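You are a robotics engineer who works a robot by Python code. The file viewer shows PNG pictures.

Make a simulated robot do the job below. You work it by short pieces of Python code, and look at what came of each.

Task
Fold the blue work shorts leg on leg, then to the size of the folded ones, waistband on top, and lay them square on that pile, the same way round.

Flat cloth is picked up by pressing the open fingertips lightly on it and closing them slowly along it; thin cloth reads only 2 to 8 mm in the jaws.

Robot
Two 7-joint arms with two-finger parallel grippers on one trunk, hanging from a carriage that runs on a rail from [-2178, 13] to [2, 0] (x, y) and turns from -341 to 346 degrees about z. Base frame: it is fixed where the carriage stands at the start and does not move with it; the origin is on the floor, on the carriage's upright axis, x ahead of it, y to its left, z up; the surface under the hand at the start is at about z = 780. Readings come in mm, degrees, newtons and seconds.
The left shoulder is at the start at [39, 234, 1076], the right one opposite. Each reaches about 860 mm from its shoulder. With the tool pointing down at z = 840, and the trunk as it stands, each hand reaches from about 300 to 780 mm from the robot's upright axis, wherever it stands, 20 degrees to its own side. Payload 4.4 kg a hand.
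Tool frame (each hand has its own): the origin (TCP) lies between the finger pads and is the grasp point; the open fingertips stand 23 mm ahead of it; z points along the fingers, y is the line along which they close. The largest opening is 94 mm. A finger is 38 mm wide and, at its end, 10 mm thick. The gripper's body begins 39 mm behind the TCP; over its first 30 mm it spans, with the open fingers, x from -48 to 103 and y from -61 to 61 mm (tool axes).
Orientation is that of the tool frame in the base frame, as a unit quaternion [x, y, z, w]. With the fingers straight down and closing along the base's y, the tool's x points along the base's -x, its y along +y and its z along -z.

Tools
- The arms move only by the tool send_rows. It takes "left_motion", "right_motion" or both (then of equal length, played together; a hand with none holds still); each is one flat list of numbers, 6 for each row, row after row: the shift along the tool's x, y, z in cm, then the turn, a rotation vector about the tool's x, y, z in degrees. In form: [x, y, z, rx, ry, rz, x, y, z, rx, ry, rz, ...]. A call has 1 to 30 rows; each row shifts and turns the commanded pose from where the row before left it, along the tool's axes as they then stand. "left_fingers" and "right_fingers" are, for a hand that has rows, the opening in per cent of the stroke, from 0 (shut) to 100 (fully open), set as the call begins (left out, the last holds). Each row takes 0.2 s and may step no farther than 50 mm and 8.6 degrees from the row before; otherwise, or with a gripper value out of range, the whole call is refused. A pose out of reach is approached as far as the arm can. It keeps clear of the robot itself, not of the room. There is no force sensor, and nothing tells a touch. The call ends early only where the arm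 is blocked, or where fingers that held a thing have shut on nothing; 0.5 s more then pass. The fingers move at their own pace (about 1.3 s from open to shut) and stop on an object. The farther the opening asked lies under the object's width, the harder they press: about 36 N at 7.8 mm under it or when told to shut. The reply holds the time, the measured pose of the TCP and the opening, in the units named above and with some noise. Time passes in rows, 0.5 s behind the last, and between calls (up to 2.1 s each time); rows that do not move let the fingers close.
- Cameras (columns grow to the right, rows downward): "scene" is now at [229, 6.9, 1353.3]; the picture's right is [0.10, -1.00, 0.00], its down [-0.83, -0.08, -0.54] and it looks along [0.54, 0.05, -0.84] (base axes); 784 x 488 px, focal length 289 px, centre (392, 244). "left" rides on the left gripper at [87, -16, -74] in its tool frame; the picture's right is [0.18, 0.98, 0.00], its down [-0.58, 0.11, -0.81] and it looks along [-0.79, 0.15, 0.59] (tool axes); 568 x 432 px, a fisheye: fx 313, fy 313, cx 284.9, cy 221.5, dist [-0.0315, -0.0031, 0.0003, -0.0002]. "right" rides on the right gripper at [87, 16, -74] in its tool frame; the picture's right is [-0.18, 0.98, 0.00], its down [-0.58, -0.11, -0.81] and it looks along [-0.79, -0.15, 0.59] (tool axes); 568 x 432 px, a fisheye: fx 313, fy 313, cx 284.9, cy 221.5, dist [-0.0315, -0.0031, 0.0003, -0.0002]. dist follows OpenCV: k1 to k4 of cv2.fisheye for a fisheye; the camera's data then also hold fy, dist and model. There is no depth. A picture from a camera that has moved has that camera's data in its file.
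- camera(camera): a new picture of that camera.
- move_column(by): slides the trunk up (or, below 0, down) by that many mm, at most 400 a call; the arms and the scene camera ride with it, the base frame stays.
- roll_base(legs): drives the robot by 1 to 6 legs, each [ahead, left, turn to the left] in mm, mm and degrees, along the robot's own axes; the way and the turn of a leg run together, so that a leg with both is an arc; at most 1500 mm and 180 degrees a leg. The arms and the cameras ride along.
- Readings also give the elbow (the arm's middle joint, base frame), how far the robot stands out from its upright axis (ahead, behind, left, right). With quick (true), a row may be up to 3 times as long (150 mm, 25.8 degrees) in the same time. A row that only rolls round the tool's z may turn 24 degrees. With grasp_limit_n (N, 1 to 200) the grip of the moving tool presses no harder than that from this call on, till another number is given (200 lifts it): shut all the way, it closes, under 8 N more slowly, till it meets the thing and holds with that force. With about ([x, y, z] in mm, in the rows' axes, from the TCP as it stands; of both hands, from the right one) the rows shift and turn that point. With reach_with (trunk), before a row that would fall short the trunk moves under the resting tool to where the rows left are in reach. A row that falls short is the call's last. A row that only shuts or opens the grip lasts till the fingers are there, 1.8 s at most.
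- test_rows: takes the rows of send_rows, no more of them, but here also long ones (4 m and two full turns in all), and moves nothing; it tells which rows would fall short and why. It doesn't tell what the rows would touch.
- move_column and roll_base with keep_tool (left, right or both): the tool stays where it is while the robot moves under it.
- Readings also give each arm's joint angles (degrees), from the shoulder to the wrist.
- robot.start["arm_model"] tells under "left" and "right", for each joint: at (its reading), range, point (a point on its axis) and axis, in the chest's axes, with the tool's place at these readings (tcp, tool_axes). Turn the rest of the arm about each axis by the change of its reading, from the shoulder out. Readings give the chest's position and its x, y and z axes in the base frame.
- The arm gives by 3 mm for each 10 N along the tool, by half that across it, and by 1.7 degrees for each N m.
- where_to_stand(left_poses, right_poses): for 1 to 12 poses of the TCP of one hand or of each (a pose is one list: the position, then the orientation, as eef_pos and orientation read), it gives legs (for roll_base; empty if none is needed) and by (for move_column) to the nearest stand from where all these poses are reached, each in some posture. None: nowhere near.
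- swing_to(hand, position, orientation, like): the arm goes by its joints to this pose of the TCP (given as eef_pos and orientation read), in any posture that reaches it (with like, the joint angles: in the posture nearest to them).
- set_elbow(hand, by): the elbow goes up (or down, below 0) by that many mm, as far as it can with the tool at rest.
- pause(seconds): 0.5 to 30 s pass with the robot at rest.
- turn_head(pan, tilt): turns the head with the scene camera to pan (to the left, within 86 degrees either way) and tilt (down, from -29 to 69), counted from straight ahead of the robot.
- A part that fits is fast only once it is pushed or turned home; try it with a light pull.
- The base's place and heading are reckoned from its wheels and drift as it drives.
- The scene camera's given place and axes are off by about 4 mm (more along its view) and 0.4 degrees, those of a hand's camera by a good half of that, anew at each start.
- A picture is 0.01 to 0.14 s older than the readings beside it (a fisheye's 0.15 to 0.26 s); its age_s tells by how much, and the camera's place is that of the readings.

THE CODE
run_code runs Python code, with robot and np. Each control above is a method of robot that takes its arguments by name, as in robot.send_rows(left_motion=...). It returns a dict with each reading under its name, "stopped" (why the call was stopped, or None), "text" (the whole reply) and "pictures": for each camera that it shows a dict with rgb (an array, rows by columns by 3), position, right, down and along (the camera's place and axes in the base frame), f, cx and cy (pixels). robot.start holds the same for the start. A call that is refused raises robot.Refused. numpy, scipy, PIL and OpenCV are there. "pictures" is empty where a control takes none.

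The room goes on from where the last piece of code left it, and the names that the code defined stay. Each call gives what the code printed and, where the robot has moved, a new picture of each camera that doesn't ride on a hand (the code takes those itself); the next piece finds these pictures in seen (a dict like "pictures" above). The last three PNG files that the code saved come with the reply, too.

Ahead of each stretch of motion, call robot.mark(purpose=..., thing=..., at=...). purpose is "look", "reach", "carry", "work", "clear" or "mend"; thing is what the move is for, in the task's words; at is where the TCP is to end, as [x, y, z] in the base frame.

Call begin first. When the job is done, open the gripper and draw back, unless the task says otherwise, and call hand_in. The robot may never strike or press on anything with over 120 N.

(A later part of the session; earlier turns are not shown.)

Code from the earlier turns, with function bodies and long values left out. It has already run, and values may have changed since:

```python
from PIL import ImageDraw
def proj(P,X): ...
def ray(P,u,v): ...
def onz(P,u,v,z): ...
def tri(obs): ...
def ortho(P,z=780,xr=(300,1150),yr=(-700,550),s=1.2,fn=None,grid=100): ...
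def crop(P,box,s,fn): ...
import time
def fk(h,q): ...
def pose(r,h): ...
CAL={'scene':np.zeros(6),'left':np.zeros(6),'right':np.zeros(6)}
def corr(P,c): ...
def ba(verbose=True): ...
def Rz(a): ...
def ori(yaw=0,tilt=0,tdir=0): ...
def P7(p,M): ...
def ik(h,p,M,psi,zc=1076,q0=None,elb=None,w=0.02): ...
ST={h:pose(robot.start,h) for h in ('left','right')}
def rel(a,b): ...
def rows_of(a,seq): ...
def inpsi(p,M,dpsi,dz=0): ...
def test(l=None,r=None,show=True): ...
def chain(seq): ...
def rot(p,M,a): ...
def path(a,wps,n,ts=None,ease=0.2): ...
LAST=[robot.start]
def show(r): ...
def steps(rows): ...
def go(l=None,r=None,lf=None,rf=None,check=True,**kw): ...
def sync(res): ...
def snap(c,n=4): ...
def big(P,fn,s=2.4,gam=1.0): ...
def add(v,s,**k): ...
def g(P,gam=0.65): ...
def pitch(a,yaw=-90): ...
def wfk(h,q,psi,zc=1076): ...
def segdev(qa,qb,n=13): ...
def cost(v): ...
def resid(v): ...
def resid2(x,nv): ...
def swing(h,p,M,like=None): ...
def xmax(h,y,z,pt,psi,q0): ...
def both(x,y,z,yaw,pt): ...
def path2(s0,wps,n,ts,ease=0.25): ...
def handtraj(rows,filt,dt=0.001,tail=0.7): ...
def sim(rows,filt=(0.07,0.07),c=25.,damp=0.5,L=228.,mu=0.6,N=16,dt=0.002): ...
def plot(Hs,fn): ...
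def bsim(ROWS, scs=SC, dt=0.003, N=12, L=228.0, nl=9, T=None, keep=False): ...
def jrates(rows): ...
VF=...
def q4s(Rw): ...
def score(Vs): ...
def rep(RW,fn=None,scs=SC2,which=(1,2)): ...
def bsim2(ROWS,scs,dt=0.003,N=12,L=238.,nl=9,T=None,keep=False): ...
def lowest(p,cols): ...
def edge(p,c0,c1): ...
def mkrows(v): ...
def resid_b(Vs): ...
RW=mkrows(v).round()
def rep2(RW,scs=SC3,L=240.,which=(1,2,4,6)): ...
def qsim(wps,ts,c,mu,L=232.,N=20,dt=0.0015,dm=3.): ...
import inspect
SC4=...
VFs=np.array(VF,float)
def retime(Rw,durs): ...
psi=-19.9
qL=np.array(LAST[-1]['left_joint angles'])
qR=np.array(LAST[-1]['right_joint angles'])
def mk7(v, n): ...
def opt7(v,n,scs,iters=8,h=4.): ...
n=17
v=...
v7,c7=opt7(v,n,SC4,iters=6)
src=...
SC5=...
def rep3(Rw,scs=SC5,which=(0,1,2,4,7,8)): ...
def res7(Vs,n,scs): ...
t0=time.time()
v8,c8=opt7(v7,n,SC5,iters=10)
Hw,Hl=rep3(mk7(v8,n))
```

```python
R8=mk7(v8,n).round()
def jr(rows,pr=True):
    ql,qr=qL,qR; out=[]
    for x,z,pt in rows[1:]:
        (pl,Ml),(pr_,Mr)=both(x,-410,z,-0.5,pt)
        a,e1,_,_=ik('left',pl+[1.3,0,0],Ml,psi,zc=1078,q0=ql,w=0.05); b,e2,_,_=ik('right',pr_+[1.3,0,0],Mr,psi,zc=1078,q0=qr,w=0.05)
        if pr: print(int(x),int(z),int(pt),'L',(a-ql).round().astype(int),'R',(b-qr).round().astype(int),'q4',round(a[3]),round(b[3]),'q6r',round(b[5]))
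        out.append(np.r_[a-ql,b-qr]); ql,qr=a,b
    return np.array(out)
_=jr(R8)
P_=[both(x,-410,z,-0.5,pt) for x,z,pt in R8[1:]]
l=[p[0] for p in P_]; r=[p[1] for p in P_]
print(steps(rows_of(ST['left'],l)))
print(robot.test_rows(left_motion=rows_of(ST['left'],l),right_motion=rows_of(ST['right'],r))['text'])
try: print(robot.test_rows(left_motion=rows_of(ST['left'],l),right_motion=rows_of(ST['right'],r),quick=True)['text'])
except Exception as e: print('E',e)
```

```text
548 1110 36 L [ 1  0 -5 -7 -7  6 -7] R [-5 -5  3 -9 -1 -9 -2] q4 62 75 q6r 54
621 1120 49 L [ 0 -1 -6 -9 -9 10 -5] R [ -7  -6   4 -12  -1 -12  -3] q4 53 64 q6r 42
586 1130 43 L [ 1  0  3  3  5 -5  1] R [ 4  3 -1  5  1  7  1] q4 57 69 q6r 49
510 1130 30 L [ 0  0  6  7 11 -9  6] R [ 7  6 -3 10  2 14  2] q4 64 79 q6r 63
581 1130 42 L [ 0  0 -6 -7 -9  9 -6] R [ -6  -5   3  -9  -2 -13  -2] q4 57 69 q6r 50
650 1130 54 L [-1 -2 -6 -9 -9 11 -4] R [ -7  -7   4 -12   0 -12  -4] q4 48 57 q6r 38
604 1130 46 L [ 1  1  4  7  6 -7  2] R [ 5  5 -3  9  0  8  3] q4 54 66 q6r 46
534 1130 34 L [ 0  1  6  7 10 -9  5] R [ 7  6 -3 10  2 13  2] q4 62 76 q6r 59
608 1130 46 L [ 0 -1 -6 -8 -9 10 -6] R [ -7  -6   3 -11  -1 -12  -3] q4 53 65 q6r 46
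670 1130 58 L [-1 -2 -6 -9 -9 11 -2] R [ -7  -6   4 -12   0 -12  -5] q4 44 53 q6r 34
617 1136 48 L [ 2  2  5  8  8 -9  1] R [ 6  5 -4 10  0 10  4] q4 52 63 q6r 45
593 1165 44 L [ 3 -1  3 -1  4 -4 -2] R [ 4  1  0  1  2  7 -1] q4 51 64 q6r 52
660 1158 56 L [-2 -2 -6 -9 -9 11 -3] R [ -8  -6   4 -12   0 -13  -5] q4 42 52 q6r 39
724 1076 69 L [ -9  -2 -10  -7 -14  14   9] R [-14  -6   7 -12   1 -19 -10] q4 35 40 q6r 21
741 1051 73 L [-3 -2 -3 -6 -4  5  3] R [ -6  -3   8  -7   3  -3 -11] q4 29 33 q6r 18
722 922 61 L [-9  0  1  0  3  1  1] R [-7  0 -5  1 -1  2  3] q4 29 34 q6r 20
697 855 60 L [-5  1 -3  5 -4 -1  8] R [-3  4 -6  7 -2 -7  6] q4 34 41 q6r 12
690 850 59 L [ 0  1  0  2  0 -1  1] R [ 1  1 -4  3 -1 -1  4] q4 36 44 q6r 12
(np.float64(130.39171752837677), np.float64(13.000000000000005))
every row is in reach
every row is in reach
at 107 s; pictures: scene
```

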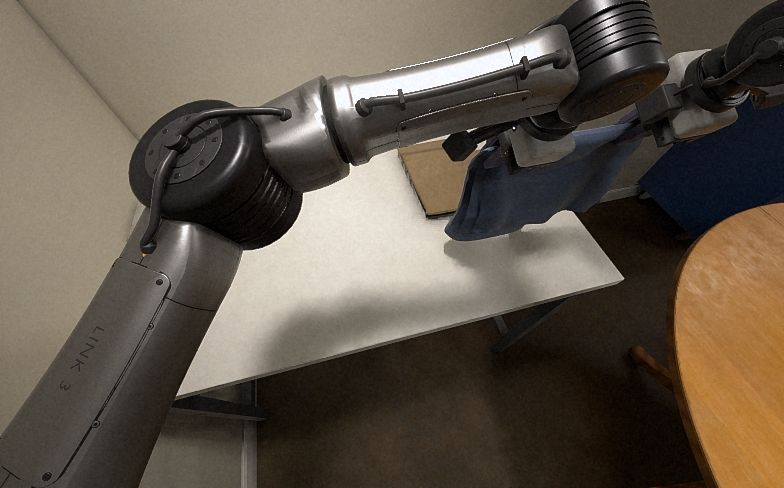

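```python
dq=jr(R8,False); Qp=np.vstack([np.r_[qL,qR],np.r_[qL,qR]+np.cumsum(dq,0)])
rng=np.random.default_rng(0); XS=[];YS=[]
t0=time.time()
for k in range(len(R8)):
    for j in range(14):
        s=R8[k]+rng.normal(size=3)*[15,25,3]
        if np.min(q4s(s[None]))<26: continue
        (pl,Ml),(pr_,Mr)=both(s[0],-410,s[1],-0.5,s[2])
        a,e1,_,_=ik('left',pl+[1.3,0,0],Ml,psi,zc=1078,q0=Qp[k,:7],w=0.05); b,e2,_,_=ik('right',pr_+[1.3,0,0],Mr,psi,zc=1078,q0=Qp[k,7:],w=0.05)
        if max(e1,e2)<1: XS.append(s);YS.append(np.r_[a,b])
XS=np.array(XS);YS=np.array(YS)
def feat(s):
    u=(s-[650,1050,55])/[100,100,20]; q=np.stack(q4s(s),-1)/50
    x,z,p=u[...,0],u[...,1],u[...,2]
    return np.stack([1+0*x,x,z,p,x*x,z*z,p*p,x*z,x*p,z*p,q[...,0],q[...,1]],-1)
CF=np.linalg.lstsq(feat(XS),YS,rcond=None)[0]; print(len(XS),(feat(XS)@CF-YS).std(0).round(1),time.time()-t0)
JL=np.array([11.5,11.5,11.5,11.7,13,13,20]*2)
def res7(Vs,n,scs):
    Rw=np.array([mk7(v,n) for v in Vs]); W_,L_,clr,_=bsim3(Rw,scs,L=240.,T=0.2*(n+1)+0.35)
    W_=np.nan_to_num(W_,nan=700);L_=np.nan_to_num(L_,nan=700)
    d=np.diff(Rw,axis=1);st=np.linalg.norm(d[...,:2],axis=2)
    o=[0.5*np.maximum(0,915-W_[...,0]),0.6*np.maximum(0,860-L_[...,0]),np.maximum(0,W_[...,1]-100)/25,0.8*np.maximum(0,35-clr),
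       2*np.maximum(0,st-132),8*np.maximum(0,np.abs(d[...,2])-14),0.02*np.diff(d[...,0],axis=1),0.04*np.diff(d[...,1],axis=1),
       2*np.maximum(0,Rw[...,1]-1175),2*np.maximum(0,856-Rw[:,:-1,1]),5*np.maximum(0,Rw[...,2]-np.interp(Rw[...,1],[850,885,1000],[60,63,72])),
       14*np.maximum(0,np.abs(np.diff(feat(Rw)@CF,axis=1))-JL).reshape(len(Rw),-1)]
    for q in q4s(Rw): o+=[8*np.maximum(0,28-q)]
    return np.concatenate(o,1)
def mk7(v,n):
    x=np.r_[484,v[:n],690]; nz=7
    z=np.r_[np.interp(np.arange(n+1-nz),[0,3,99],[1100,1130,1130]),v[n:n+nz],850]
    pt=np.interp(x,[400,484,600,726],[13,26,44,67]); pt[-7:]=np.r_[v[n+nz:n+nz+6],59]
    return np.c_[x,z,pt]
def opt7(v,n,scs,iters=8,h=4.):
    for it in range(iters):
        hh=np.r_[np.full(len(v)-6,h),np.full(6,h/4)]
        Rr_=res7(np.vstack([v,v+np.diag(hh),v-np.diag(hh)]),n,scs); r0=Rr_[0]; m=len(v); Jm=((Rr_[1:m+1]-Rr_[m+1:])/(2*hh[:,None])).T
        cand=[v-np.linalg.solve(Jm.T@Jm+l_*np.eye(len(v)),Jm.T@r0)*s_ for l_ in (0.02,0.1,0.5,2,10) for s_ in (1,0.4,0.15)]
        cs_=(res7(np.array(cand),n,scs)**2).sum(1); k=cs_.argmin()
        if cs_[k]<(r0**2).sum(): v=cand[k]
        else: h=h*0.6
    return v,min(cs_[k],(r0**2).sum())
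v9=np.r_[v8[:n+7],R8[-7:-1,2]]
v9,c9=opt7(v9,n,SC5,iters=12,h=3.); print(c9,time.time()-t0)
R9=mk7(v9,n).round(); print(R9.T); Hw,Hl=rep3(R9); _=jr(R9)
```

```text
246 [0.3 0.1 0.4 0.2 0.4 0.3 0.2 1.  0.3 2.6 0.1 3.1 1.1 1.8] 6.990473508834839
4831.898514046789 65.06310796737671
[[ 484.  542.  612.  593.  512.  574.  642.  612.  535.  611.  668.  649.  595.  660.  718.  742.  730.  702.  690.]
 [1100. 1110. 1120. 1130. 1130. 1130. 1130. 1130. 1130. 1130. 1130. 1156. 1152. 1152. 1087. 1073.  935.  855.  850.]
 [  26.   35.   46.   43.   30.   40.   52.   46.   34.   46.   56.   53.   45.   57.   67.   74.   67.   59.   59.]]
 waist x [950. 903. 876. 923. 867. 868. 877. 931. 912.] vx [-530. -320. -200. -460.  300.   10.  -30.   40.  220.] t [3.32 3.24 3.26 3.31 3.2  3.21 3.21 3.29 3.27] 
 hems [881. 835. 813. 853. 842. 823. 821. 871. 863.] clr [27. 41. 43. 42. 16. 34. 42. 23. 25.] 
 dq4 [ 9. 11.  2. 11.  8. 11.  5. 11. 11. 12.  2. 12. 12. 11. 10.  1.  5.  6.] minq4 28.0
542 1110 35 L [ 1  0 -4 -6 -6  5 -7] R [-4 -5  2 -8 -1 -8 -2] q4 63 76 q6r 56
612 1120 46 L [ 1 -1 -5 -9 -8  9 -6] R [ -6  -7   4 -12   0 -10  -4] q4 54 64 q6r 45
593 1130 43 L [ 1  0  2  1  3 -3  0] R [ 2  1 -1  2  1  4  0] q4 55 67 q6r 49
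512 1130 30 L [  0   0   6   8  11 -10   7] R [ 7  7 -4 11  2 14  3] q4 63 78 q6r 63
574 1130 40 L [ 0  0 -5 -6 -8  7 -5] R [ -6  -5   3  -8  -1 -11  -2] q4 57 70 q6r 52
642 1130 52 L [-1 -1 -6 -9 -9 10 -4] R [ -7  -6   4 -11   0 -12  -4] q4 49 58 q6r 40
612 1130 46 L [ 1  1  3  4  4 -5  1] R [ 3  3 -2  5  0  6  2] q4 52 63 q6r 46
535 1130 34 L [  1   1   6   9  10 -10   6] R [ 7  7 -4 12  1 12  3] q4 61 75 q6r 59
611 1130 46 L [ 0 -1 -6 -9 -9 10 -6] R [ -7  -7   3 -12  -1 -12  -3] q4 53 64 q6r 46
668 1130 56 L [-1 -2 -5 -9 -7 10 -3] R [ -6  -6   4 -12   1  -9  -5] q4 43 52 q6r 37
649 1156 53 L [ 2  0  3  0  3 -4 -2] R [4 1 0 2 1 5 1] q4 44 54 q6r 42
595 1152 45 L [ 1  2  4 10  6 -8  4] R [ 6  6 -4 12 -1  7  5] q4 53 65 q6r 49
660 1152 57 L [-2 -2 -6 -9 -9 11 -3] R [ -7  -6   4 -12   0 -12  -5] q4 44 54 q6r 37
718 1087 67 L [ -7  -2  -8  -8 -11  12   5] R [-12  -6   6 -12   2 -14  -9] q4 36 41 q6r 24
742 1073 74 L [-3 -3 -4 -8 -6  7  3] R [ -7  -4  10  -9   4  -5 -14] q4 28 32 q6r 19
730 935 67 L [-11   0  -2   0  -2   2   6] R [-10   1  -1   1   0  -3  -2] q4 28 33 q6r 16
702 855 59 L [-6  0  1  2  2 -1  1] R [-3  2 -8  5 -2  0  8] q4 31 38 q6r 15
690 850 59 L [ 0  2 -1  5 -1 -3  3] R [ 2  2 -6  6 -2 -4  7] q4 36 44 q6r 12
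at 107 s; pictures: none, as the robot has not moved
```

```python
P_=[both(x,-410,z,-0.5,pt) for x,z,pt in R9[1:]]
l=[p[0] for p in P_]; r=[p[1] for p in P_]
print(steps(rows_of(ST['left'],l)),steps(rows_of(ST['right'],r)))
t=test(l,r)
assert 'every row is in reach' in t
robot.mark(purpose='carry',thing='folded blue work shorts onto the pile',at=[645,-303,836])
c0=robot.camera(camera='scene'); 
res=go(l,r,check=False,quick=True)
print('t0',c0.get('clock'),c0['text'][:200],'nominal',0.2*len(l)+0.5)
S=snap('scene',3); Lc=snap('left',3); Rc=snap('right',3)
big(S,'s.png',2.0,0.8); big(Lc,'l.png',2.2,0.7); big(Rc,'r.png',2.2,0.7)
```

```text
(np.float64(138.52075656738234), np.float64(13.000000000000005)) (np.float64(138.52075656738234), np.float64(13.000000000000005))
every row is in reach
t 111.6 stopped None base [1.5, 1.5, -19.9] chest z 1077.7 out [860.0, 90.0, 300.0, 440.0]
left [ 691.1 -303.5  850.1] err [ 0.2 -0.5  0.1] [ 0.1 -0.3  0.1] grip 8.1 q [  82.  -13. -108.   36.   36.  -64.    3.] elb [410.0, -20.0, 1018.0]
right [ 689.1 -517.3  849.8] err [ 0.  -0.3 -0.2] [ 0.  -0.3  0.2] grip 7.9 q [  84.   25. -108.   44.  -72.   12.   82.] elb [240.0, -475.0, 1029.0]
t0 None taken nominal 4.1
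at 112 s; pictures: scene, s.png, l.png, r.png
```

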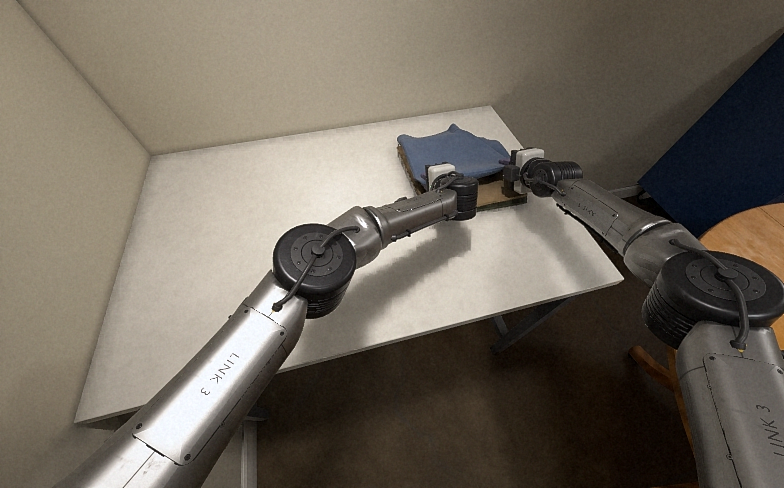

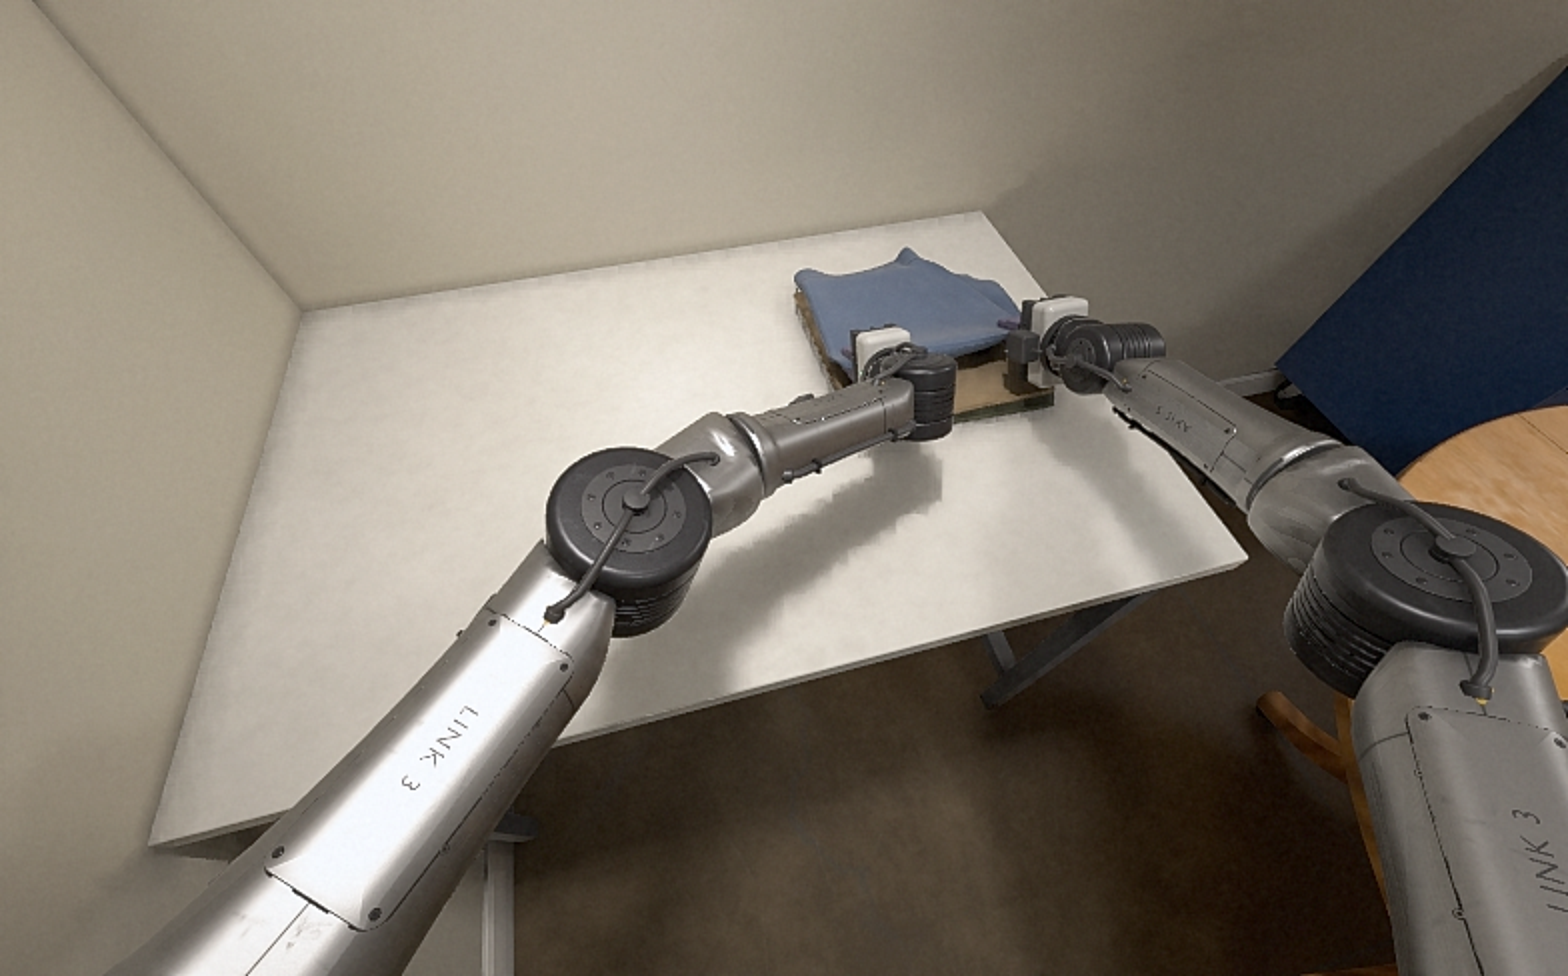

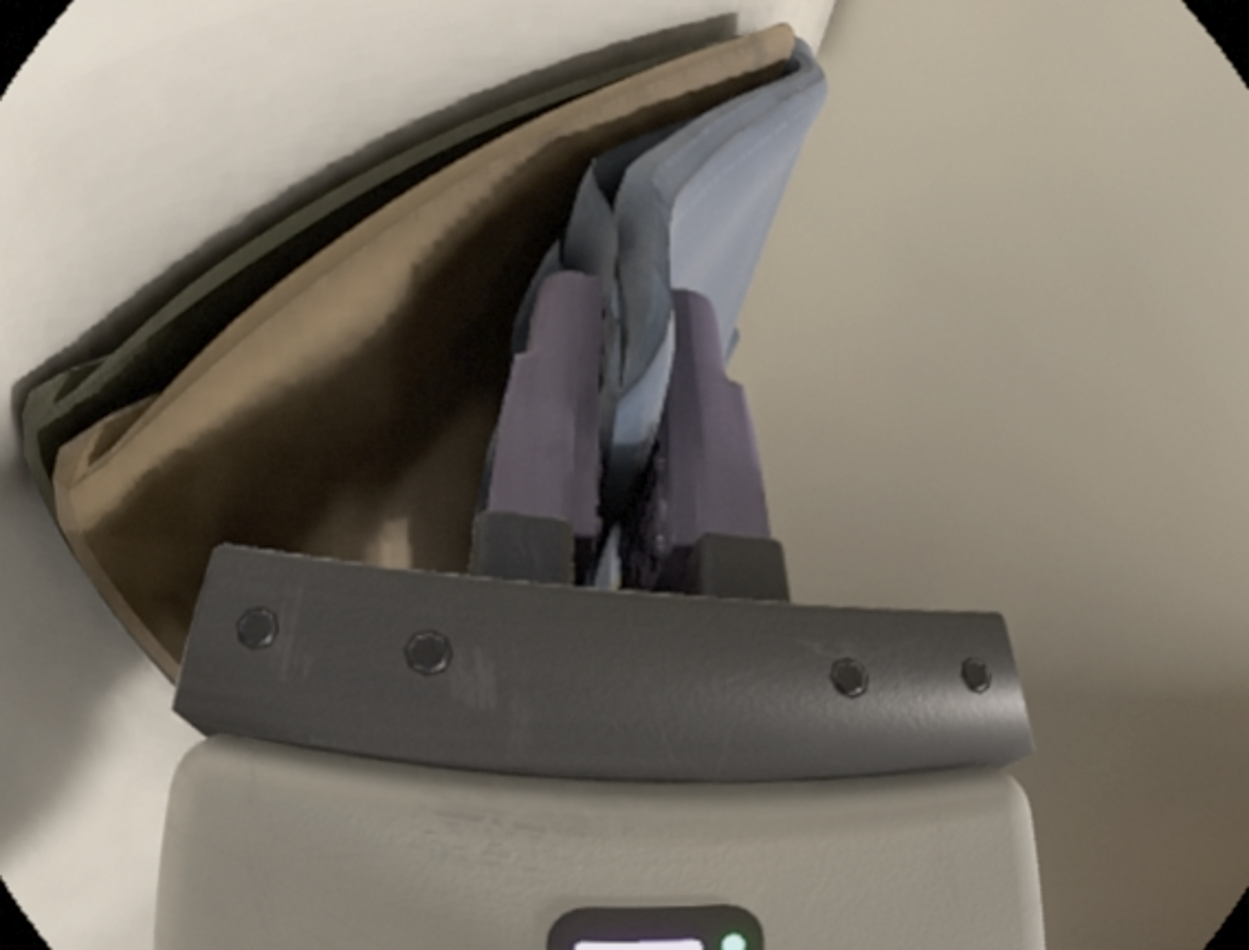

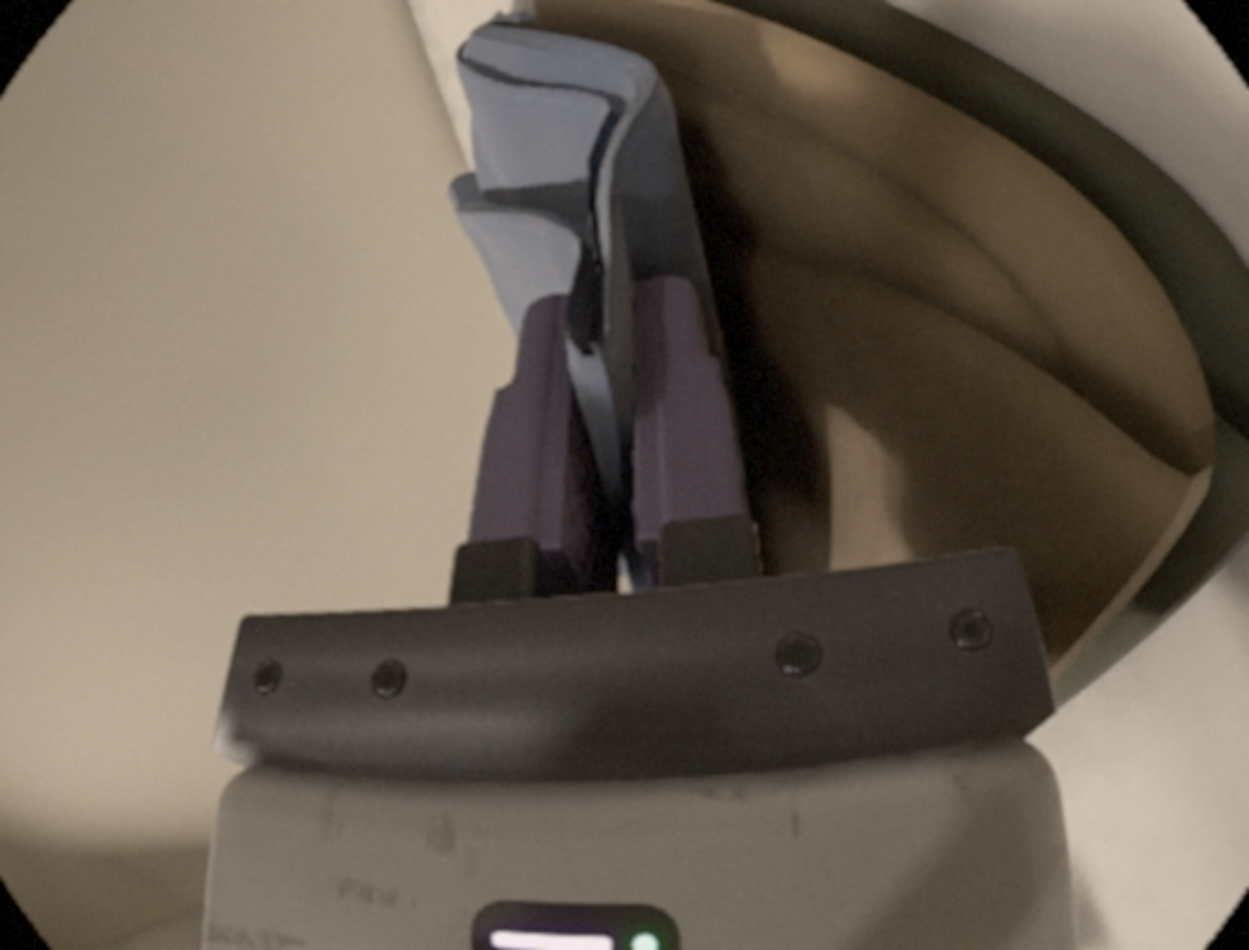

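```python
S=snap('scene',8); Sc=corr(S,CAL['scene'])
crop(g(S) if False else S,(380,105,560,225),8,'c.png')
im=ortho(Sc,815,(560,1020),(-680,-200),2.4,None,50)
d=ImageDraw.Draw(im); TO=lambda x,y,xr=1020,yr=-200,s=2.4:((yr-y)*s,(xr-x)*s)
pile=[(624,-273),(617,-546),(801,-577),(885,-460),(887,-271),(624,-273)]
d.line([TO(*p) for p in pile],fill=(255,255,0)); im.save('o.png')
Lk=corr(Lc,CAL['left']); Rk=corr(Rc,CAL['right'])
for nm,X in [('far-left',(887,-271,805)),('near-left',(624,-273,805)),('near-right',(617,-546,805)),('hem',(801,-577,805)),('wr',(885,-460,805))]:
    print(nm,'scene',proj(Sc,X).round(1),'left',(proj(Lk,X)*2.2).round(),'right',(proj(Rk,X)*2.2).round())
```

```text
far-left scene [397.1 146.3] left [793.  29.] right [603. 473.]
near-left scene [426.1 214.1] left [ 42. 461.] right [877. 820.]
near-right scene [527.5 195.2] left [364. 832.] right [1210.  490.]
hem scene [505.6 147.8] left [568. 589.] right [514. -18.]
wr scene [457.5 136.5] left [680. 370.] right [513. 219.]
at 112 s; pictures: c.png, o.png
```

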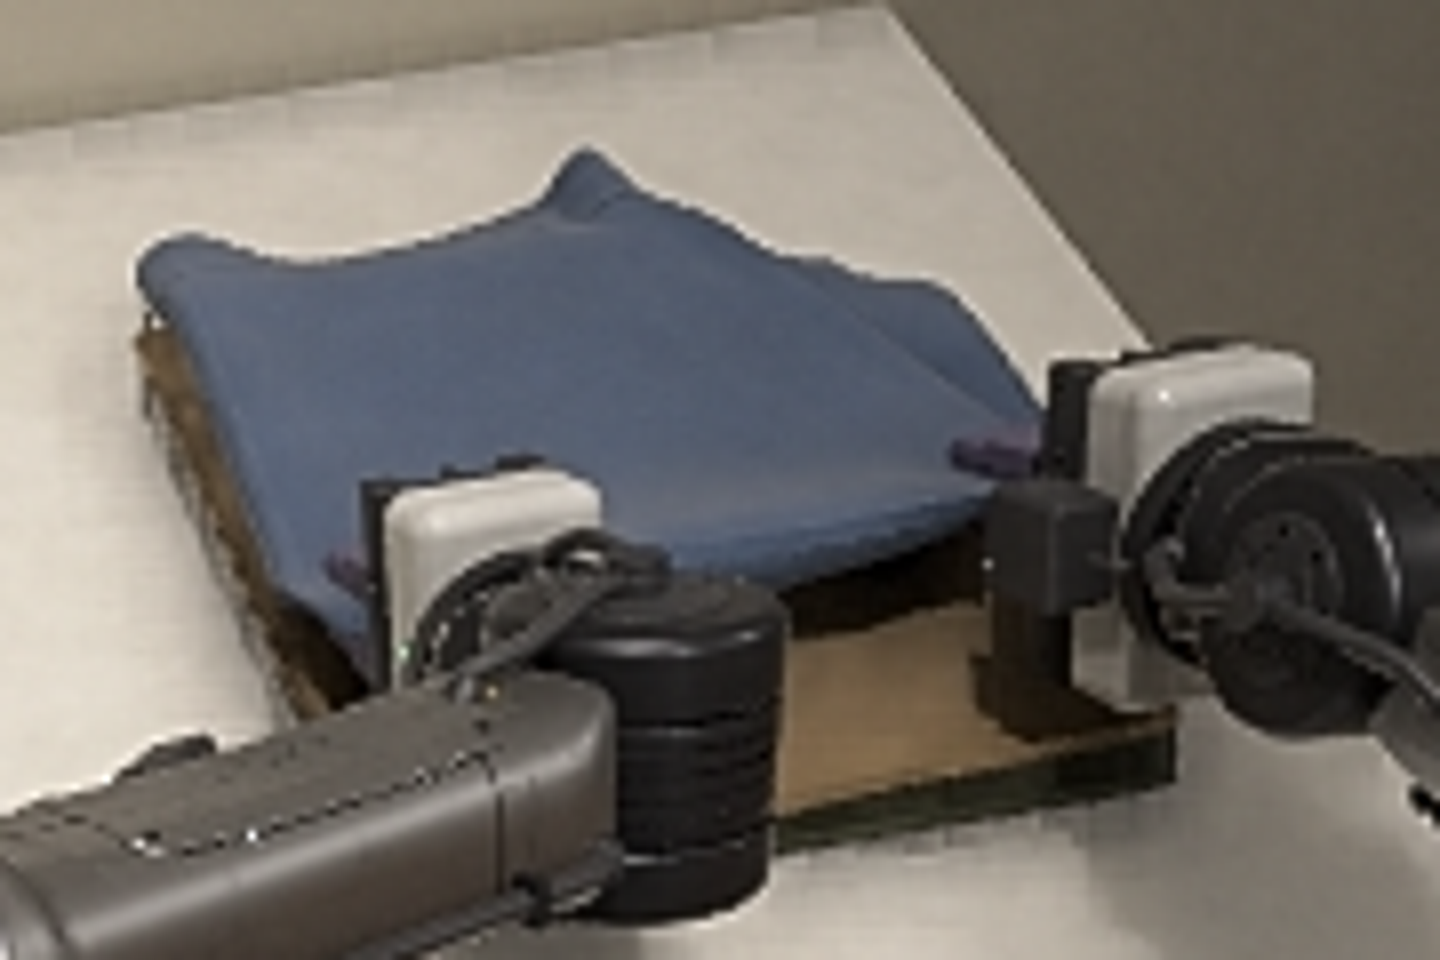

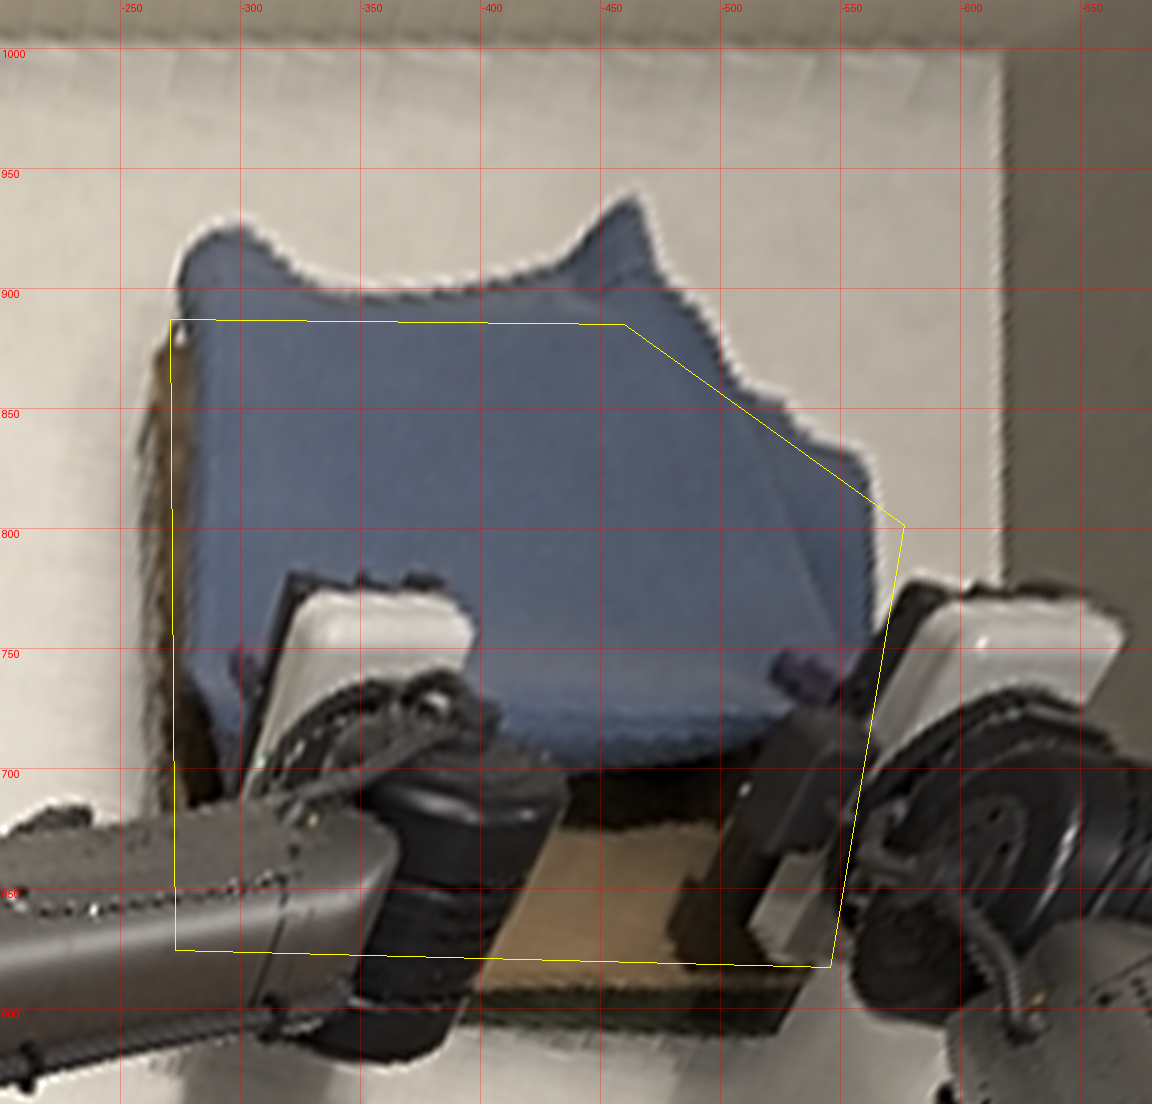

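```python
l,r=path2([690,-410,850,-0.5,59],[[669,-408,844,-0.5,58],[649,-407,837,-0.5,56]],5,[1,2])
res=go(l,r)
S=snap('scene',6); Sc=corr(S,CAL['scene']); Lc=snap('left',3); Rc=snap('right',3)
def ov(Sc,z=815,fn='o.png'):
    im=ortho(Sc,z,(560,1020),(-680,-200),2.4,None,50); d=ImageDraw.Draw(im); d.line([TO(*p) for p in pile],fill=(255,255,0)); im.save(fn)
ov(Sc); big(Lc,'l.png',2.2,0.7); big(Rc,'r.png',2.2,0.7)
```

```text
t 113.6 stopped None base [1.6, 1.5, -19.9] chest z 1077.8 out [820.0, 90.0, 300.0, 460.0]
left [ 651.3 -300.4  837.6] err [ 1.4 -0.4  0.6] [-0.1 -0.6 -0. ] grip 8.1 q [  82.   -9. -107.   50.   35.  -71.    8.] elb [426.0, 1.0, 1020.0]
right [ 649.4 -514.5  837.9] err [ 1.3 -0.5  0.9] [ 0.  -0.3  0.2] grip 7.9 q [  97.   25. -139.   58.  -78.   -0.  112.] elb [234.0, -486.0, 1094.0]
at 119 s; pictures: scene, o.png, l.png, r.png
```

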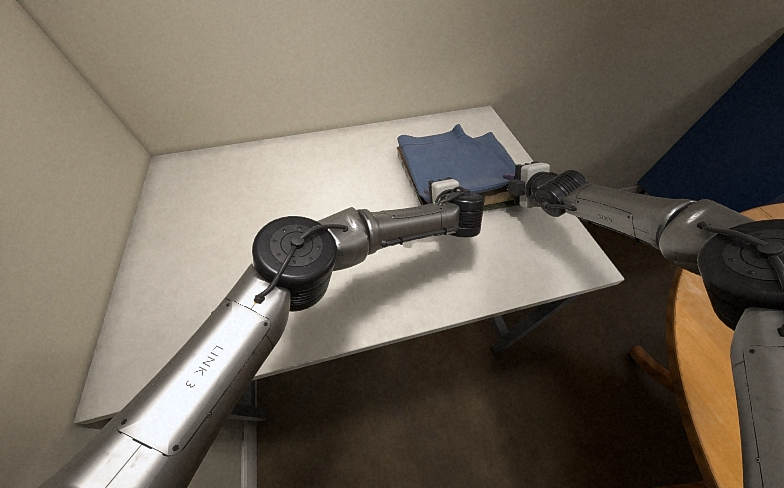

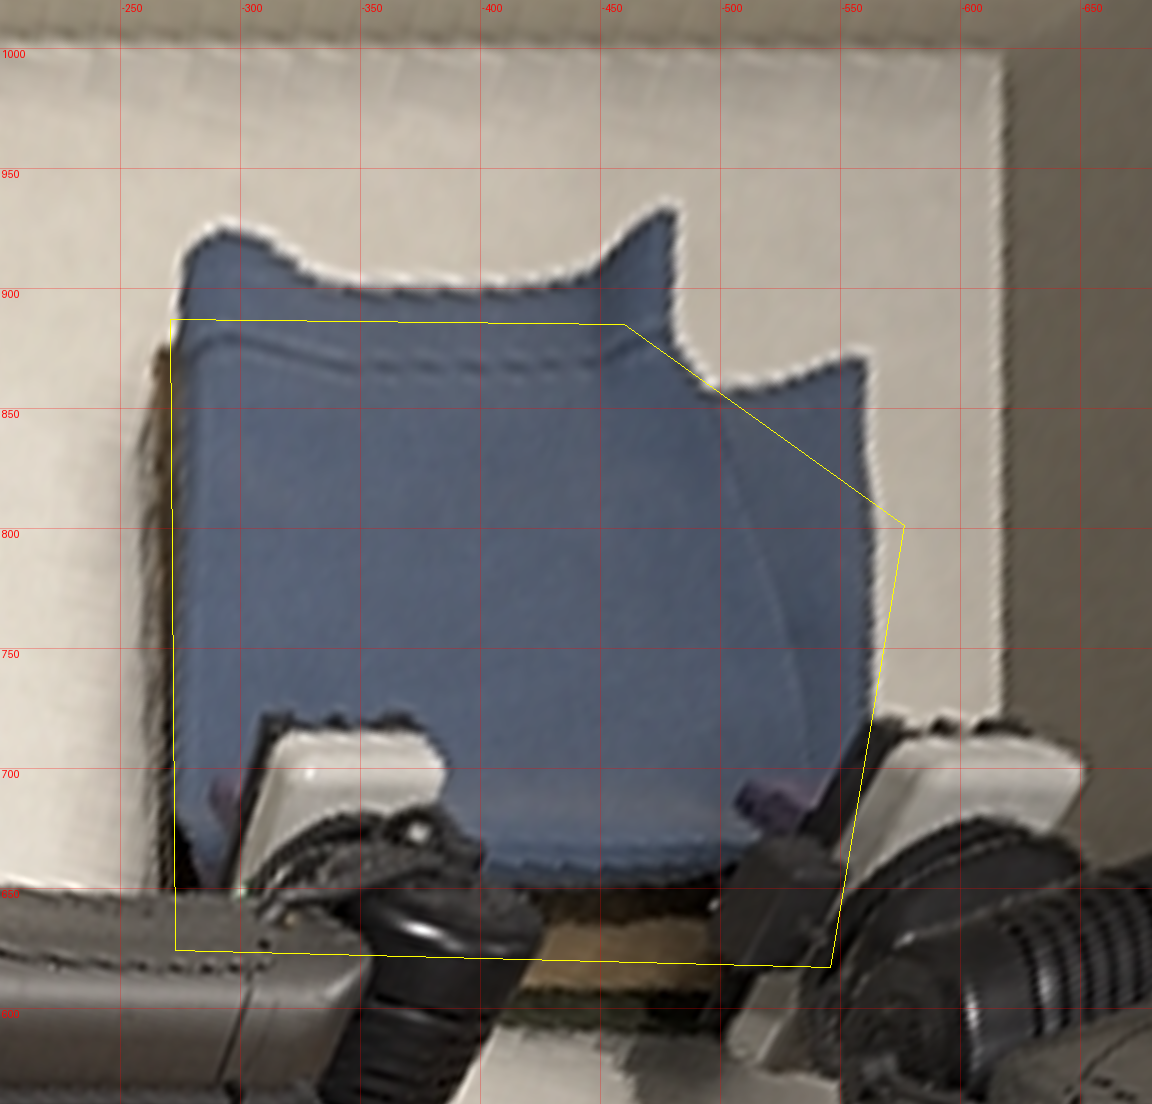

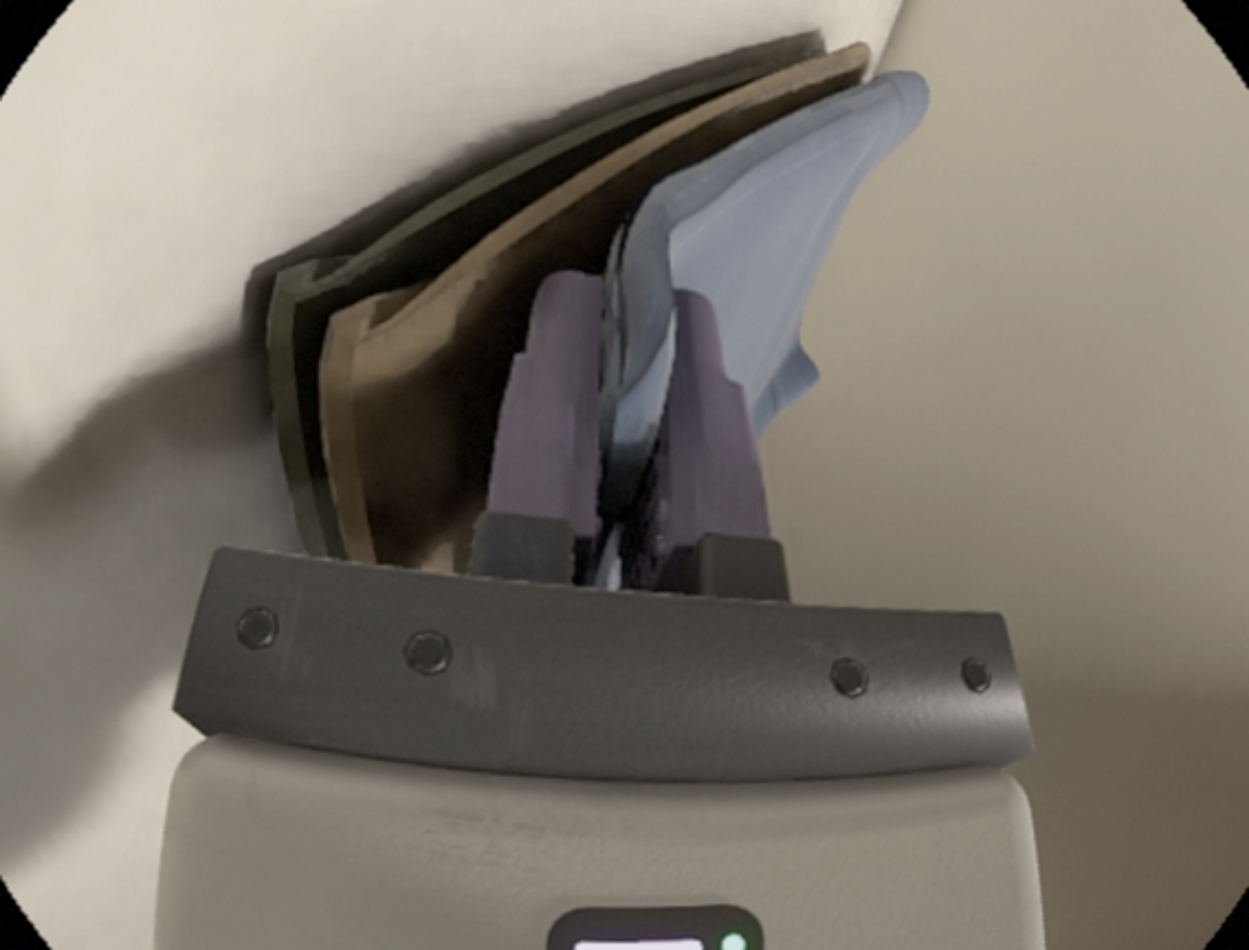

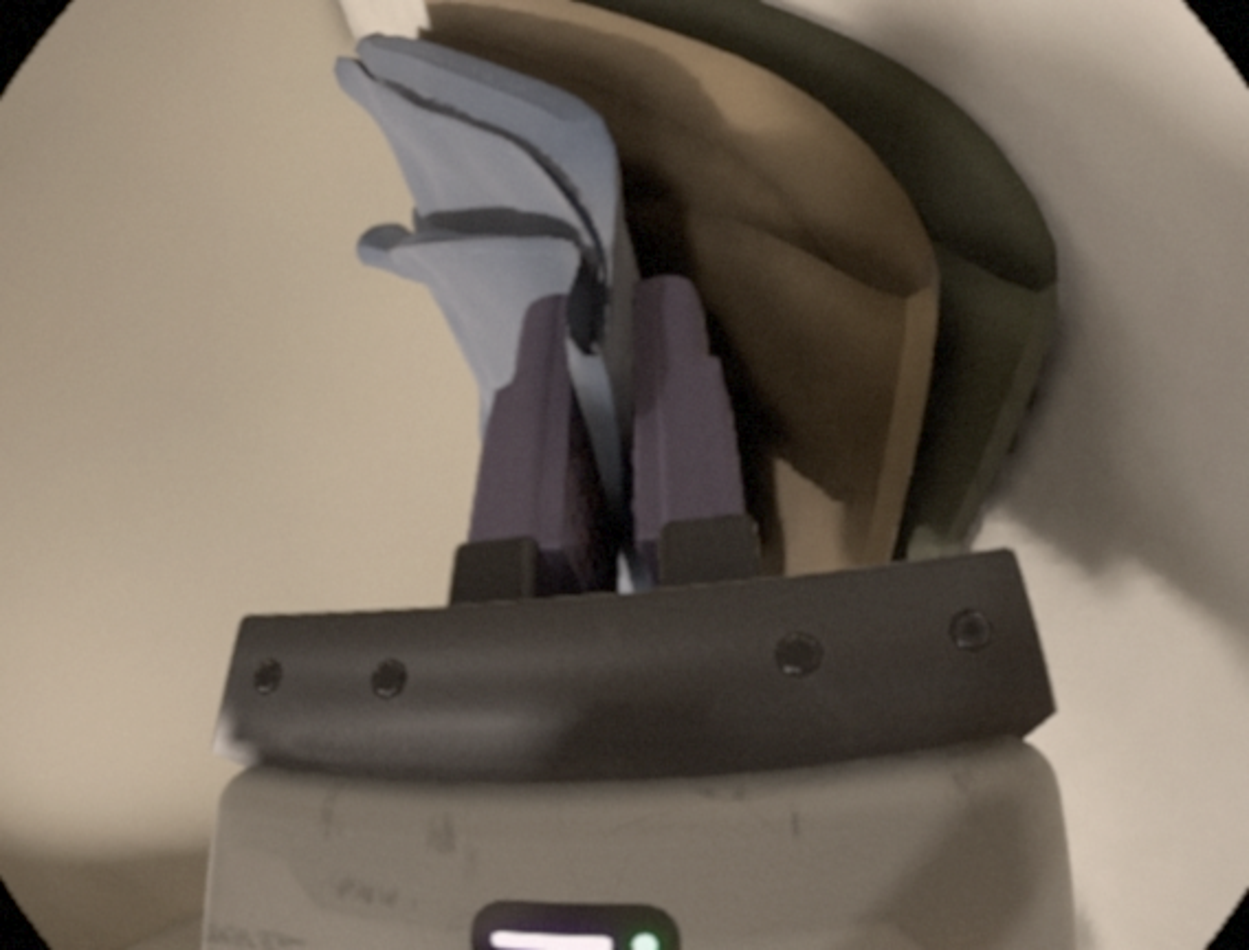

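```python
Lk=corr(Lc,CAL['left']); Rk=corr(Rc,CAL['right'])
def sp(x,y,z=815): return proj(Sc,(x,y,z))
def fromo(c,r_): return sp(1020-r_/2.4,-200-c/2.4)
print('right waist peak',tri([(Sc,*fromo(668,208)),(Lk,819/2.2,376/2.2),(Rk,358/2.2,250/2.2)]))
print('left waist top',tri([(Sc,*fromo(228,228)),(Lk,929/2.2,92/2.2)]))
print('hem upper corner',tri([(Sc,*fromo(862,358)),(Rk,338/2.2,62/2.2)]))
print('lower waist corner',tri([(Lk,800/2.2,343/2.2),(Rk,415/2.2,212/2.2)]))
# mid waistband edge for several heights
for z in (812,818,824,830):
    X=onz(Sc,*fromo(450,291),z); print(z,X.round(),(proj(Lk,X)*2.2).round(),(proj(Rk,X)*2.2).round())
for nm,X in [('far-left',(887,-271,805)),('near-left',(624,-273,805)),('near-right',(617,-546,805)),('hem',(801,-577,805)),('wr',(885,-460,805))]:
    print(nm,'left',(proj(Lk,X)*2.2).round(),'right',(proj(Rk,X)*2.2).round())
crop(S,(380,105,560,225),8,'c.png')
```

```text
right waist peak (array([ 895.51451779, -456.13686208,  845.70551727]), [array([-0.2, -0.6]), array([-1. ,  0.6]), array([0.7, 0.3])])
left waist top (array([ 899.71079568, -283.75229176,  834.43263618]), [array([-1.2,  0.2]), array([-0.9,  3. ])])
hem upper corner (array([ 863.19766202, -553.9647433 ,  822.21466989]), [array([ 0.2, -0.3]), array([1. , 0.2])])
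lower waist corner (array([ 910.13337335, -453.15612303,  818.47714462]), [array([-5.8, -2.6]), array([-6.4,  3.3])])
812 [ 903. -389.  812.] [811. 250.] [458. 310.]
818 [ 895. -386.  818.] [818. 256.] [456. 326.]
824 [ 887. -382.  824.] [826. 262.] [453. 342.]
830 [ 880. -379.  830.] [835. 268.] [451. 358.]
far-left left [870.  48.] right [539. 451.]
near-left left [326. 319.] right [808. 769.]
near-right left [432. 781.] right [932. 312.]
hem left [629. 559.] right [405.  -5.]
wr left [746. 355.] right [435. 210.]
at 119 s; pictures: c.png
```

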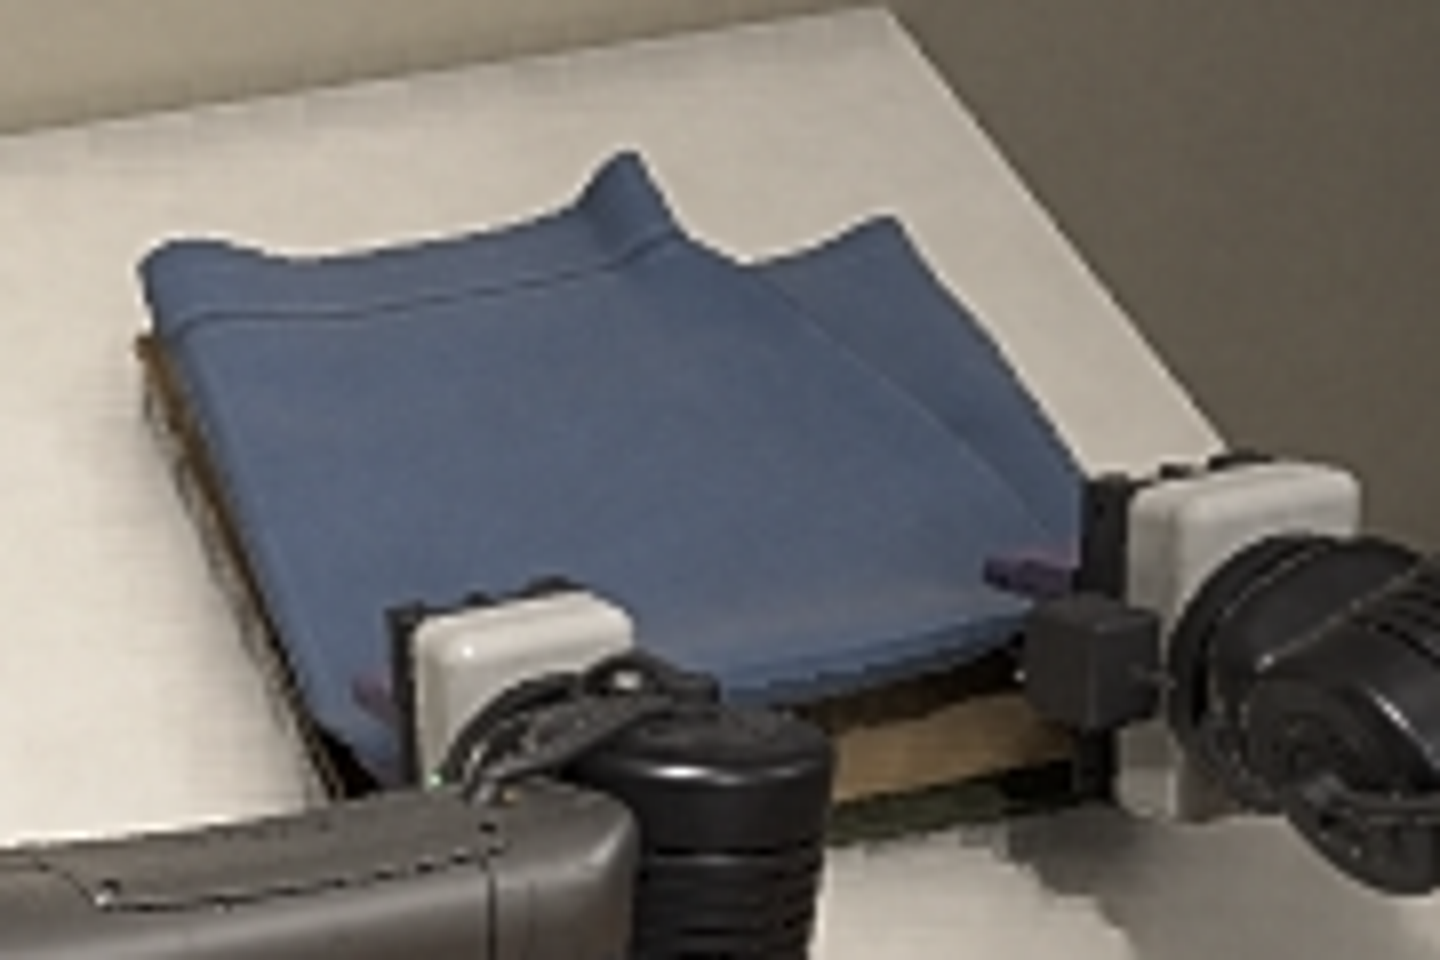

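```python
l1,r1=path2([649,-407,837,-0.5,56],[[640,-405,836,-0.5,56]],2,[1])
go(l1,r1)
robot.mark(purpose='clear',thing='blue work shorts on the pile',at=[555,-298,850])
l,r=path2([640,-405,836,-0.5,56],[[642,-405,841,-0.5,56],[638,-405,842,-0.5,56],[600,-405,842,-0.5,56],[555,-405,850,-0.5,54]],11,[2,3.5,7.5,11],ease=0.15)
print([p[0].round() for p in l])
res=go(l,r,lf=36,rf=36)
S=snap('scene',6); Sc=corr(S,CAL['scene']); Lc=snap('left',3); Rc=snap('right',3)
ov(Sc); big(Lc,'l.png',2.2,0.7); big(Rc,'r.png',2.2,0.7)
```

```text
t 121.6 stopped None base [1.5, 1.5, -19.9] chest z 1077.8 out [810.0, 90.0, 300.0, 440.0]
left [ 642.  -299.1  837.1] err [ 1.1 -1.1  1.1] [-0.1 -0.5 -0.1] grip 8.1 q [  83.   -8. -107.   53.   34.  -73.   10.] elb [429.0, 6.0, 1021.0]
right [ 640.3 -513.2  837.3] err [ 1.2 -1.2  1.3] [-0.1 -0.2  0.3] grip 7.9 q [ 100.   23. -148.   62.  -67.   -5.  107.] elb [239.0, -479.0, 1114.0]
[array([ 642., -298.,  838.]), array([ 643., -298.,  840.]), array([ 642., -298.,  842.]), array([ 637., -298.,  842.]), array([ 629., -298.,  842.]), array([ 617., -298.,  842.]), array([ 605., -298.,  842.]), array([ 592., -298.,  843.]), array([ 578., -298.,  845.]), array([ 563., -298.,  848.]), array([ 556., -298.,  850.])]
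t 124.2 stopped None base [1.6, 1.5, -19.9] chest z 1077.7 out [740.0, 90.0, 300.0, 520.0]
left [ 556.3 -297.5  850.7] err [0.4 0.5 0.7] [ 0.1 -0.  -0.2] grip 34.1 q [  84.   -6. -105.   72.   36.  -87.   17.] elb [439.0, 18.0, 1033.0]
right [ 553.8 -512.4  850.6] err [-0.3 -0.4  0.6] [ 0.1 -0.  -0.2] grip 33.9 q [ 109.   36. -147.   85.   -3.  -11.   35.] elb [170.0, -533.0, 1153.0]
at 125 s; pictures: scene, o.png, l.png, r.png
```

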